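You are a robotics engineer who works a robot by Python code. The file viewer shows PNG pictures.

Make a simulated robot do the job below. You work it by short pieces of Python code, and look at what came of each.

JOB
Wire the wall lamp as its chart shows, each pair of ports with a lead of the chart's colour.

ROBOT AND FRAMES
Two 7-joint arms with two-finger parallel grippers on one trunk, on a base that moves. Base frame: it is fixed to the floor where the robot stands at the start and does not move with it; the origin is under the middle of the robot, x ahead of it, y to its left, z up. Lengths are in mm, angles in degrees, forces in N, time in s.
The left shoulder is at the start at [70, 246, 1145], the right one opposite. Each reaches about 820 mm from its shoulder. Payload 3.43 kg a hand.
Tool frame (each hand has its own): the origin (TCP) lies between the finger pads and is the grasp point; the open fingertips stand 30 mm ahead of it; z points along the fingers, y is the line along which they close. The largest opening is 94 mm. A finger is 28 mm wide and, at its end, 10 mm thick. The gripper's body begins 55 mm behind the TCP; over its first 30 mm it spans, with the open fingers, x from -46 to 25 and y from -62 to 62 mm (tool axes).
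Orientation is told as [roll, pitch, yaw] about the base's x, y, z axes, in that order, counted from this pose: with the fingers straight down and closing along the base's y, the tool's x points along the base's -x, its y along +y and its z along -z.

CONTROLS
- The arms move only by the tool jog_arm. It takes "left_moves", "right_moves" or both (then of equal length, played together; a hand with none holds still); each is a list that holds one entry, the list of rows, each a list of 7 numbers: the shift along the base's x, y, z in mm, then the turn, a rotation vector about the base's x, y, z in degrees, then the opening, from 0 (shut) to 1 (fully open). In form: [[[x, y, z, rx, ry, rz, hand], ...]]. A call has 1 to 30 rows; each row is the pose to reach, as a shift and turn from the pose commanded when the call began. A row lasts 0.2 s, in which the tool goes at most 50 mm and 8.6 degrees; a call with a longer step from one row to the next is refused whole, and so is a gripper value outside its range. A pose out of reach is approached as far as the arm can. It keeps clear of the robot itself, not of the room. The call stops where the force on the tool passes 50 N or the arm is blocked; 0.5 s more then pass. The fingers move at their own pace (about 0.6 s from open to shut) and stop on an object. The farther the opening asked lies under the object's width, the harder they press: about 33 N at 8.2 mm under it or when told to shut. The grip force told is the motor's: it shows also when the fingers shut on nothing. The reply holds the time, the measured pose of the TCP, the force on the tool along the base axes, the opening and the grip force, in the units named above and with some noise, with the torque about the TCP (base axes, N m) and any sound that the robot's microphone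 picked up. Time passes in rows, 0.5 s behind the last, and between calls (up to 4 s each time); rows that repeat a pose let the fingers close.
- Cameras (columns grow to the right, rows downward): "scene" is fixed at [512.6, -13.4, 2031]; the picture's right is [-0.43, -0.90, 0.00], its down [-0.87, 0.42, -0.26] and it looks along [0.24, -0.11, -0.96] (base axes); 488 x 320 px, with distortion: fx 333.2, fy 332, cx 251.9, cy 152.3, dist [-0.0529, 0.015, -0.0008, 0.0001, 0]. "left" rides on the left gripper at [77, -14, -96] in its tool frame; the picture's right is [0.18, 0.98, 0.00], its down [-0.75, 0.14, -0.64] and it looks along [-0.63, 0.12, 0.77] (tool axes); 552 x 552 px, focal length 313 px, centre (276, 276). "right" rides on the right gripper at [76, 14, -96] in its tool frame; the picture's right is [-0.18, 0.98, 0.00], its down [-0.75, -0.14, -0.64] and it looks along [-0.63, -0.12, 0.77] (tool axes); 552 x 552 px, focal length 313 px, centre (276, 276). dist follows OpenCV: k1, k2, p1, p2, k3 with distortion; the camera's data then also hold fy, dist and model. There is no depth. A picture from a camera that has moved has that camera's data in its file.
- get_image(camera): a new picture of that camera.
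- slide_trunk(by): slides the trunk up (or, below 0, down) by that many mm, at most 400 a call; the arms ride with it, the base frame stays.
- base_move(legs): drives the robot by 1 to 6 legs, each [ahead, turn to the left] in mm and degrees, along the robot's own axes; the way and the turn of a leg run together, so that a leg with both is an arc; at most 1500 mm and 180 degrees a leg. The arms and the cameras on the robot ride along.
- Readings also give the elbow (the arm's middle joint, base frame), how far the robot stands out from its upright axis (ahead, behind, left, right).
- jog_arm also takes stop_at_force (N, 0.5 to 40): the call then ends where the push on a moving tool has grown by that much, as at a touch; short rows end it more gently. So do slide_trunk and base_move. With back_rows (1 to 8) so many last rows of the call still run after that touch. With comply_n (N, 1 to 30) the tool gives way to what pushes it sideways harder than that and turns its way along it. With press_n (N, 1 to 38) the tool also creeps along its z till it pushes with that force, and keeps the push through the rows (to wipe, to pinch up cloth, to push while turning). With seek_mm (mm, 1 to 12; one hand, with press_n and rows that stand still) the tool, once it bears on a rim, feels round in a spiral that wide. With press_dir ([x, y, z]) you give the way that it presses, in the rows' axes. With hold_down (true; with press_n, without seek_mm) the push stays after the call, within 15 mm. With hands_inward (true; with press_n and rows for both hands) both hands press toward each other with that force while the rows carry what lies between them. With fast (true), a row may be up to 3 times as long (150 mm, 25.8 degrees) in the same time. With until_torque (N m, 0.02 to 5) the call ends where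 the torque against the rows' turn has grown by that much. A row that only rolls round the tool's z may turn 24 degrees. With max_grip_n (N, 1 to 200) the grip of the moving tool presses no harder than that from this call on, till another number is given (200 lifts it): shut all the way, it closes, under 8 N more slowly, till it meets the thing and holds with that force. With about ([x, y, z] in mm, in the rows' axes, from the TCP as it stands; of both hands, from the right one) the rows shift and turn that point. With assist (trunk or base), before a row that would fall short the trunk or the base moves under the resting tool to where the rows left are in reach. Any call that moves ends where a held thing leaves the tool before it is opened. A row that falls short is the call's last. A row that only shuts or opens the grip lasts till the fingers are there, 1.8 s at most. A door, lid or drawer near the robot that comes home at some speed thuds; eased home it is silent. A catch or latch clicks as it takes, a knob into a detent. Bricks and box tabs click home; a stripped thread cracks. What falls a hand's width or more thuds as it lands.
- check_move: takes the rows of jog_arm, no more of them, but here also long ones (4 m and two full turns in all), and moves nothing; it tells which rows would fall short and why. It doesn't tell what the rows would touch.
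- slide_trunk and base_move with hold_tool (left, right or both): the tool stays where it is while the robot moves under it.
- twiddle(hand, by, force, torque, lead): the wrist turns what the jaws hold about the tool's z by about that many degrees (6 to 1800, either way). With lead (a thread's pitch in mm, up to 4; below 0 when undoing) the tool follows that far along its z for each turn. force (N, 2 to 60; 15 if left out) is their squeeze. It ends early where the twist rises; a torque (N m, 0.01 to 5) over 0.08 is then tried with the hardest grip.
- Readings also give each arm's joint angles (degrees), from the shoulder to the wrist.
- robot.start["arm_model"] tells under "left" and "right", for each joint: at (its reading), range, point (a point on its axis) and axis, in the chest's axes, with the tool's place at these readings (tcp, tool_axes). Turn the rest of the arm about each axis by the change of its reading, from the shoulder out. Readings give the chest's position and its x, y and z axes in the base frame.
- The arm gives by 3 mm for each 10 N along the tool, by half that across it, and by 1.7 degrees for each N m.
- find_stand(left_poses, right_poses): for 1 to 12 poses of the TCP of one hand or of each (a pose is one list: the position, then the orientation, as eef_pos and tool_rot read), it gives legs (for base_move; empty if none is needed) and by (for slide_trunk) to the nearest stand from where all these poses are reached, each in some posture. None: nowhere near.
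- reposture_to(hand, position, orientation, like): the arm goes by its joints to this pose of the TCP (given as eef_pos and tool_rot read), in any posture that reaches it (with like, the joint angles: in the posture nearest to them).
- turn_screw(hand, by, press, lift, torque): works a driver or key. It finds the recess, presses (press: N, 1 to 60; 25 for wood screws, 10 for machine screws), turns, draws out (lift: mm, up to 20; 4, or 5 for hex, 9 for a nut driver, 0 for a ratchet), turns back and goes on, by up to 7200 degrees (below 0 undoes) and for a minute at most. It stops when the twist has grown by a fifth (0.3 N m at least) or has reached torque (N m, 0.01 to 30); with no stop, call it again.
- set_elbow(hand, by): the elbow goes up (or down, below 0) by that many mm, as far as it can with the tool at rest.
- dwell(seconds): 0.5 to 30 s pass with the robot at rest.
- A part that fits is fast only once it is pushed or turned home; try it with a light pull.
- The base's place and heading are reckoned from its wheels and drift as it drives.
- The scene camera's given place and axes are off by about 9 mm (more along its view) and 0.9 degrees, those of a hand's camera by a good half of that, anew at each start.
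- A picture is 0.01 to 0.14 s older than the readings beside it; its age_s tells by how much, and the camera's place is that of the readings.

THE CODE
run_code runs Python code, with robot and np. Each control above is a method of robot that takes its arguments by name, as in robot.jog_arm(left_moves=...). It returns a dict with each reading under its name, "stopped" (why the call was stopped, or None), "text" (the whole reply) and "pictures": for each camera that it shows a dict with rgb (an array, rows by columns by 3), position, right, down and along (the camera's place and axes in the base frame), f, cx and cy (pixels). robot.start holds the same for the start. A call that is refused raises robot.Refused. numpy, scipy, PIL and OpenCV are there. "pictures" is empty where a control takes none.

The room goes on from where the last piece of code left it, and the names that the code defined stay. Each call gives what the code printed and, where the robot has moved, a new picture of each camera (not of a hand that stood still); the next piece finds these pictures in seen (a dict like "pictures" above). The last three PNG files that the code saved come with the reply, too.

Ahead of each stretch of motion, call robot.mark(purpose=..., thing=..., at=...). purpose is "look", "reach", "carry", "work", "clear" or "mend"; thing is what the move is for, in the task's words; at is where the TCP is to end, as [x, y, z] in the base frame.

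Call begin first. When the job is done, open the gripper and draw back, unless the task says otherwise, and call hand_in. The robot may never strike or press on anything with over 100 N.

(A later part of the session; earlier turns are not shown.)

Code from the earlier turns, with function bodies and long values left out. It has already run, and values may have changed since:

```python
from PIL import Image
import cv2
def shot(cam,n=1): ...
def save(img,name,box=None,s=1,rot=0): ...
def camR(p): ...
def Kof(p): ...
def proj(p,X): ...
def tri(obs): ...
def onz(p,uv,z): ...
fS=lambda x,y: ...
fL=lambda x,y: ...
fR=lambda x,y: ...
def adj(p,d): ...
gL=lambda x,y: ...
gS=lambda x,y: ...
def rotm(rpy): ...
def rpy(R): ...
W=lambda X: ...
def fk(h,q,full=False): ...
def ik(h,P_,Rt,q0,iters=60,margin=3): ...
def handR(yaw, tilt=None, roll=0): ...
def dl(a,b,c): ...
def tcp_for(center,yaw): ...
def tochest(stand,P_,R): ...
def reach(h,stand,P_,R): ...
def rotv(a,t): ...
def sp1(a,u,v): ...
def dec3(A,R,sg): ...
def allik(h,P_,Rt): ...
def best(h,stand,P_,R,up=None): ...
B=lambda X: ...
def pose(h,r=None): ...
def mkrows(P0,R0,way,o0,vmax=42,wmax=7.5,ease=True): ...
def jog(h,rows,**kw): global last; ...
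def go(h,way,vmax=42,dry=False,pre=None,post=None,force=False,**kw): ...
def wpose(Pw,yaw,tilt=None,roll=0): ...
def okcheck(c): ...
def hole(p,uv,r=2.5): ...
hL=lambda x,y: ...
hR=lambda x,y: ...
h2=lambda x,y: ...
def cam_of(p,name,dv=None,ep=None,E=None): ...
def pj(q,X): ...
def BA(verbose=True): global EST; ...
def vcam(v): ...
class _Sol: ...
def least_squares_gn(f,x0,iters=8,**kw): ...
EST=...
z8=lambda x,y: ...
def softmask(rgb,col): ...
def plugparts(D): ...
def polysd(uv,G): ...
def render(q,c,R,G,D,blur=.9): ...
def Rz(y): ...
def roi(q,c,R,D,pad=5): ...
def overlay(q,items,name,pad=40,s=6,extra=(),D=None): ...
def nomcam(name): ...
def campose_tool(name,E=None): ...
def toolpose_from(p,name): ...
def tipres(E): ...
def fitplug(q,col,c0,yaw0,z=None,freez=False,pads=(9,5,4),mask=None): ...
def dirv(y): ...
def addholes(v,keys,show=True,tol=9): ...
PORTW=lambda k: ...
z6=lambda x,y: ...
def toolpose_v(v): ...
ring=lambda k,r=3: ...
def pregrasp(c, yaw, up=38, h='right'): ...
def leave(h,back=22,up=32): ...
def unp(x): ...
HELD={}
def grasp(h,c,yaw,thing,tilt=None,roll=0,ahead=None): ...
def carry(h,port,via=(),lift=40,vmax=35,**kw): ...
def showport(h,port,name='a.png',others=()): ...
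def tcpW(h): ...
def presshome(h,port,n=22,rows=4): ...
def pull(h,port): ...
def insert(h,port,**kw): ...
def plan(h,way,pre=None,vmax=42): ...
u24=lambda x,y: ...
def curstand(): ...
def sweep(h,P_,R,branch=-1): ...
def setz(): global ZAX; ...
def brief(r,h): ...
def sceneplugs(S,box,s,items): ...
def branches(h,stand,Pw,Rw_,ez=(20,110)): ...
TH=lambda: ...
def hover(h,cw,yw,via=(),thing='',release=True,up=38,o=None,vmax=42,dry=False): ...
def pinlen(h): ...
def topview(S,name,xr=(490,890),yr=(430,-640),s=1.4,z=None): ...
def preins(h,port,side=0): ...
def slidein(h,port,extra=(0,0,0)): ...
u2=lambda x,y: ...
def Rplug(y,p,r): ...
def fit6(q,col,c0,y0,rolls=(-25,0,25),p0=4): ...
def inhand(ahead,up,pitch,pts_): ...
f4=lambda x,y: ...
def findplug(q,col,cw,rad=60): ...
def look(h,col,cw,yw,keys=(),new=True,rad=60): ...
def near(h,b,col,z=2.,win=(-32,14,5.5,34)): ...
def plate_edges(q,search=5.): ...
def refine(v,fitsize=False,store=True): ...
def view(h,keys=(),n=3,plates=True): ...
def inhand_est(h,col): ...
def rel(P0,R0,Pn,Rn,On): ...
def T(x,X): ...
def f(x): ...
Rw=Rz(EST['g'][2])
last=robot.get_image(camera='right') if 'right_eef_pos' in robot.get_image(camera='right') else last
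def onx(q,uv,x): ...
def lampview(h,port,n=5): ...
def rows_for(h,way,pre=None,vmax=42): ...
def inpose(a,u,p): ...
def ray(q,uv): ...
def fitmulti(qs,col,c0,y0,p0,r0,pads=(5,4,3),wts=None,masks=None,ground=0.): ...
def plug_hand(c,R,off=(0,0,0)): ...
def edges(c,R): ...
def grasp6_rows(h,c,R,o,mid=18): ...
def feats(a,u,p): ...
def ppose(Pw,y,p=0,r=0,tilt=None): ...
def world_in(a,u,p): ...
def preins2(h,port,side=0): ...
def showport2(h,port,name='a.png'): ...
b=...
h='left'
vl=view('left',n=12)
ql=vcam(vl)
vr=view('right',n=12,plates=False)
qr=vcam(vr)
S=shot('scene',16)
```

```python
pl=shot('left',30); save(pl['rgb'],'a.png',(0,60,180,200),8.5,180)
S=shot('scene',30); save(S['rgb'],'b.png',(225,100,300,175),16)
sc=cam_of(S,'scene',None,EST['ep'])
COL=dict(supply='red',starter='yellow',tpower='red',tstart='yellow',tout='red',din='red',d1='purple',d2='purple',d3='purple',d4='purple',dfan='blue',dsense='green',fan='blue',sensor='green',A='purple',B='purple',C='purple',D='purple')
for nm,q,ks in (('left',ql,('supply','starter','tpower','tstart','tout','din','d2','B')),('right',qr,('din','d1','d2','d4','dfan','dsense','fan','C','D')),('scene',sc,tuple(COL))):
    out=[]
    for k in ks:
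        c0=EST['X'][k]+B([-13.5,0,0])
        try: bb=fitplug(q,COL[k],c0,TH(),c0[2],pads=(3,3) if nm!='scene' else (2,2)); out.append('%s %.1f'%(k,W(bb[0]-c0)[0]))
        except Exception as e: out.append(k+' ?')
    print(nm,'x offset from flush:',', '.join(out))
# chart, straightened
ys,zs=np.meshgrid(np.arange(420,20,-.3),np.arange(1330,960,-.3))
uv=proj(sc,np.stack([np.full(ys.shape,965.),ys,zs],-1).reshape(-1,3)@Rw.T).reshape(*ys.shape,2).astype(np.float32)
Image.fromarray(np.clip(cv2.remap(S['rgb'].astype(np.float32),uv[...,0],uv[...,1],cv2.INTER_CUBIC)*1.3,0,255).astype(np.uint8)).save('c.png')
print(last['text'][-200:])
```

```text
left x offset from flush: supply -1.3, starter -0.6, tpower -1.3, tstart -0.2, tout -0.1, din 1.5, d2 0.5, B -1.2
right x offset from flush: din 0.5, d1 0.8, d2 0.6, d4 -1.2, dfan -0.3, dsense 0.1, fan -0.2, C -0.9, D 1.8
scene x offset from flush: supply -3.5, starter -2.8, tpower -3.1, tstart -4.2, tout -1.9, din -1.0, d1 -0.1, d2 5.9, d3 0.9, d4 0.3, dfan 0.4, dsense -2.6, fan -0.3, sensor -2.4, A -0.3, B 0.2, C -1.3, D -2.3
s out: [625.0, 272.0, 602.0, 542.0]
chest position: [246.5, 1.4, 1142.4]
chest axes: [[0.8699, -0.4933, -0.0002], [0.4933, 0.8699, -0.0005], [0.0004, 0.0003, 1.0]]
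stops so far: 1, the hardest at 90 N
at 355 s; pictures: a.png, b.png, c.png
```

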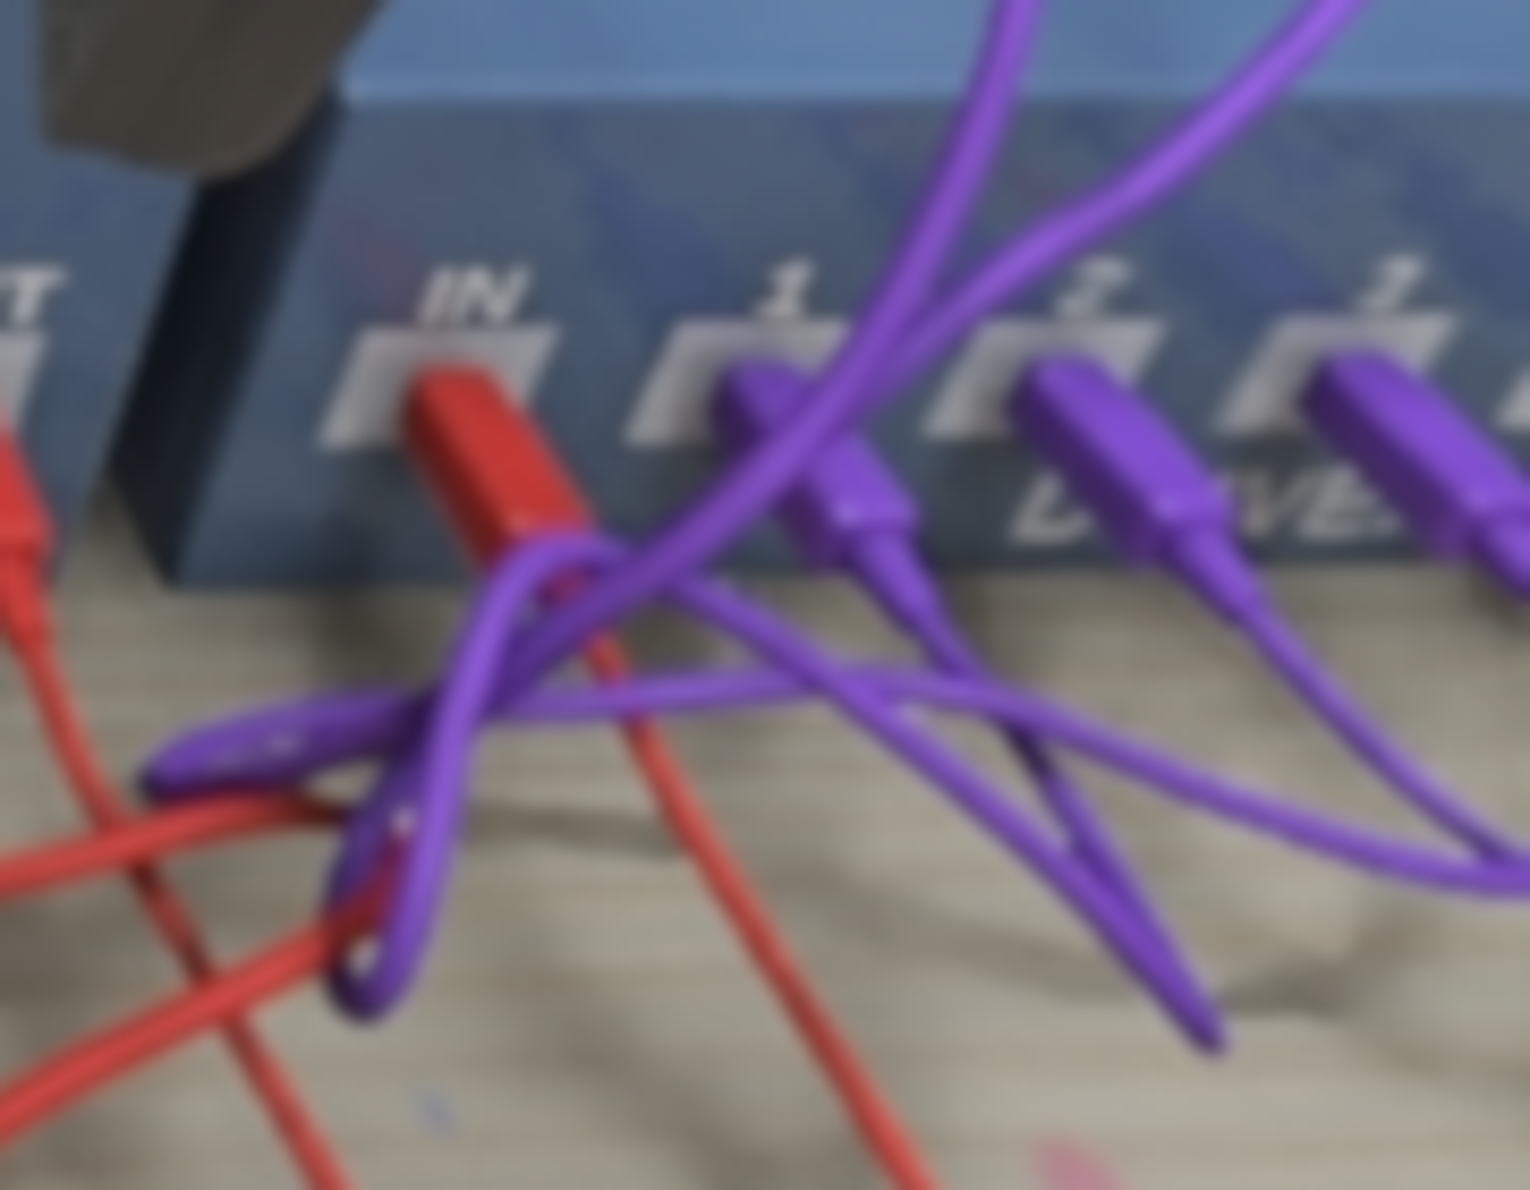

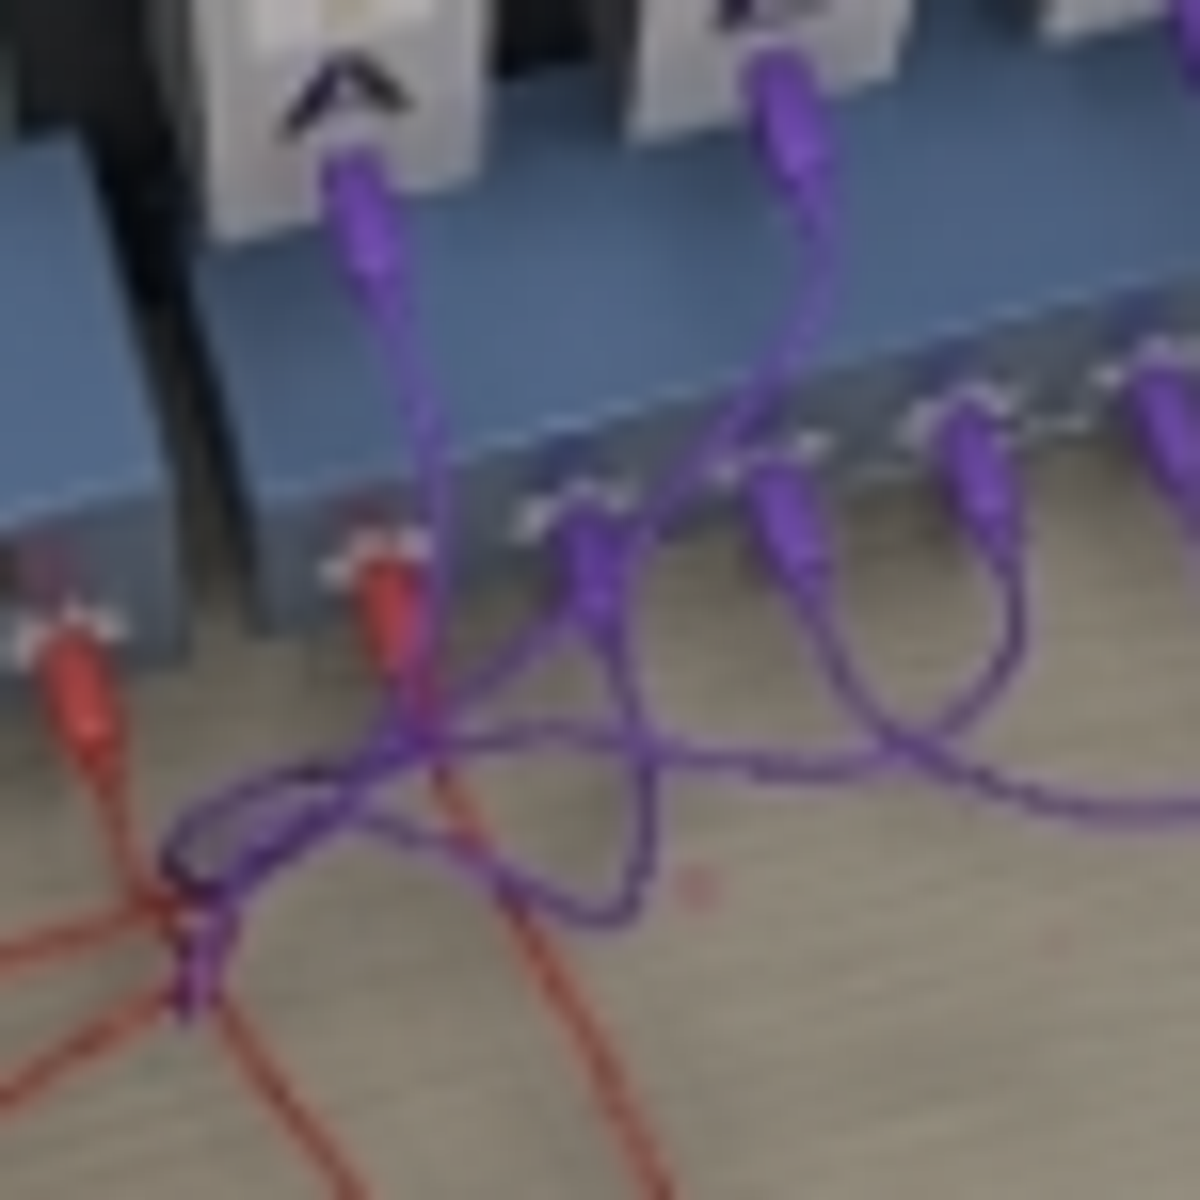

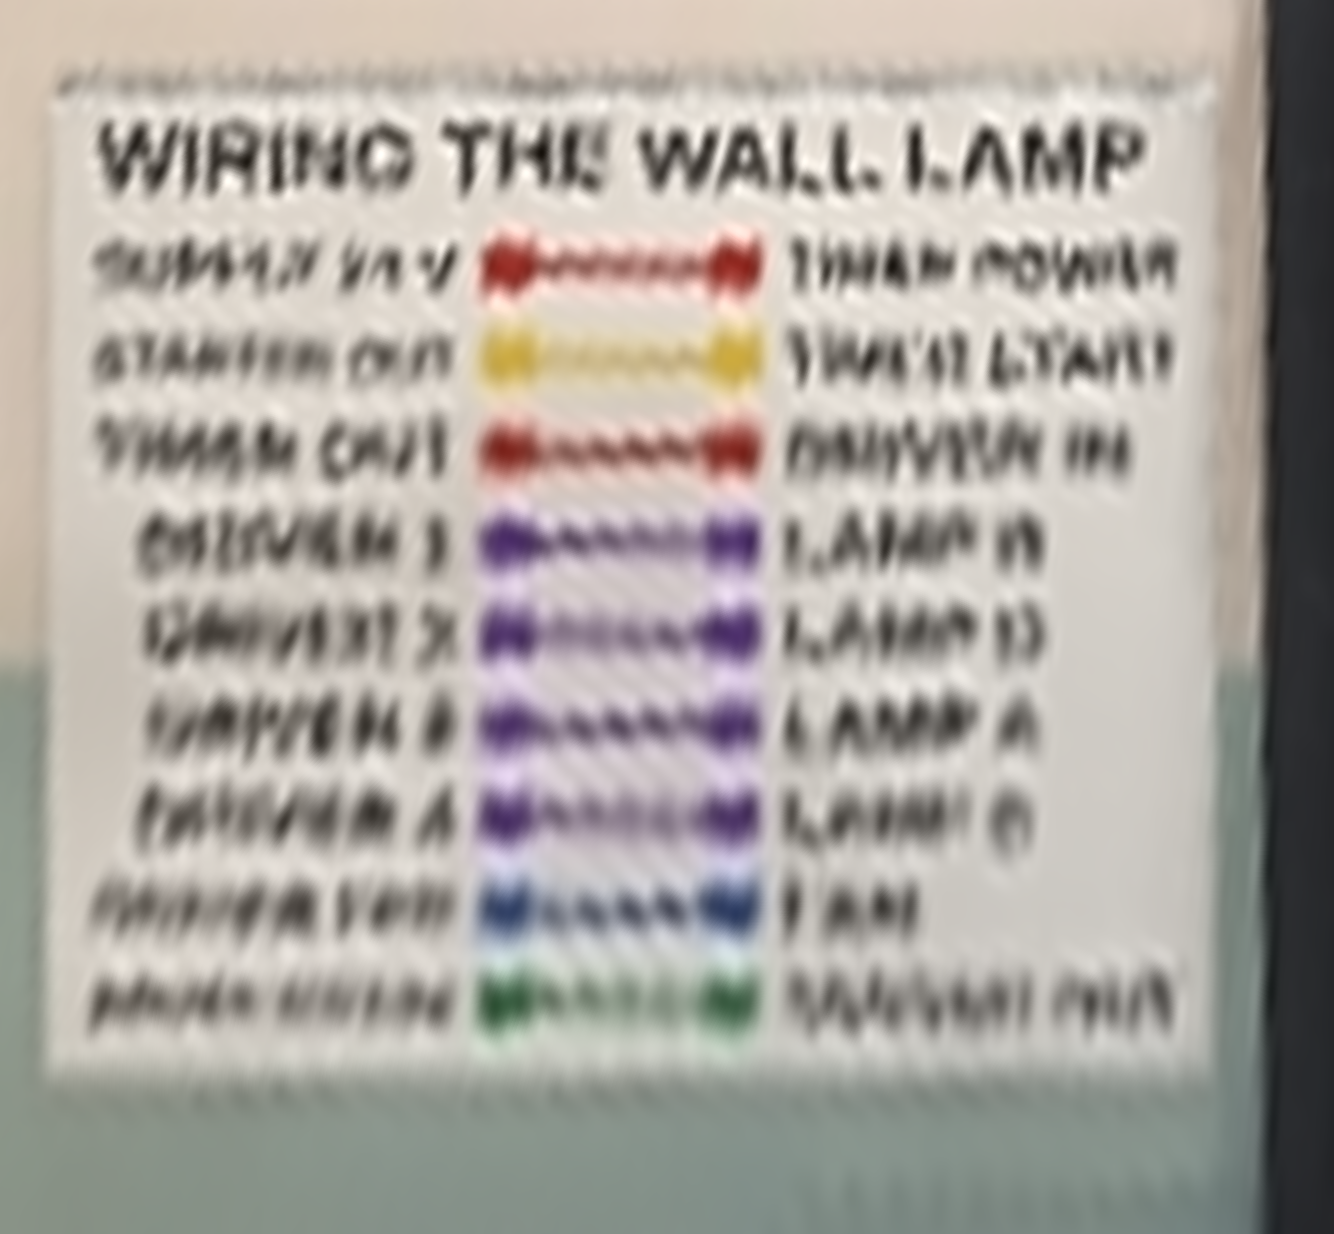

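Request:
hand_in()

```text
Handed in.
```

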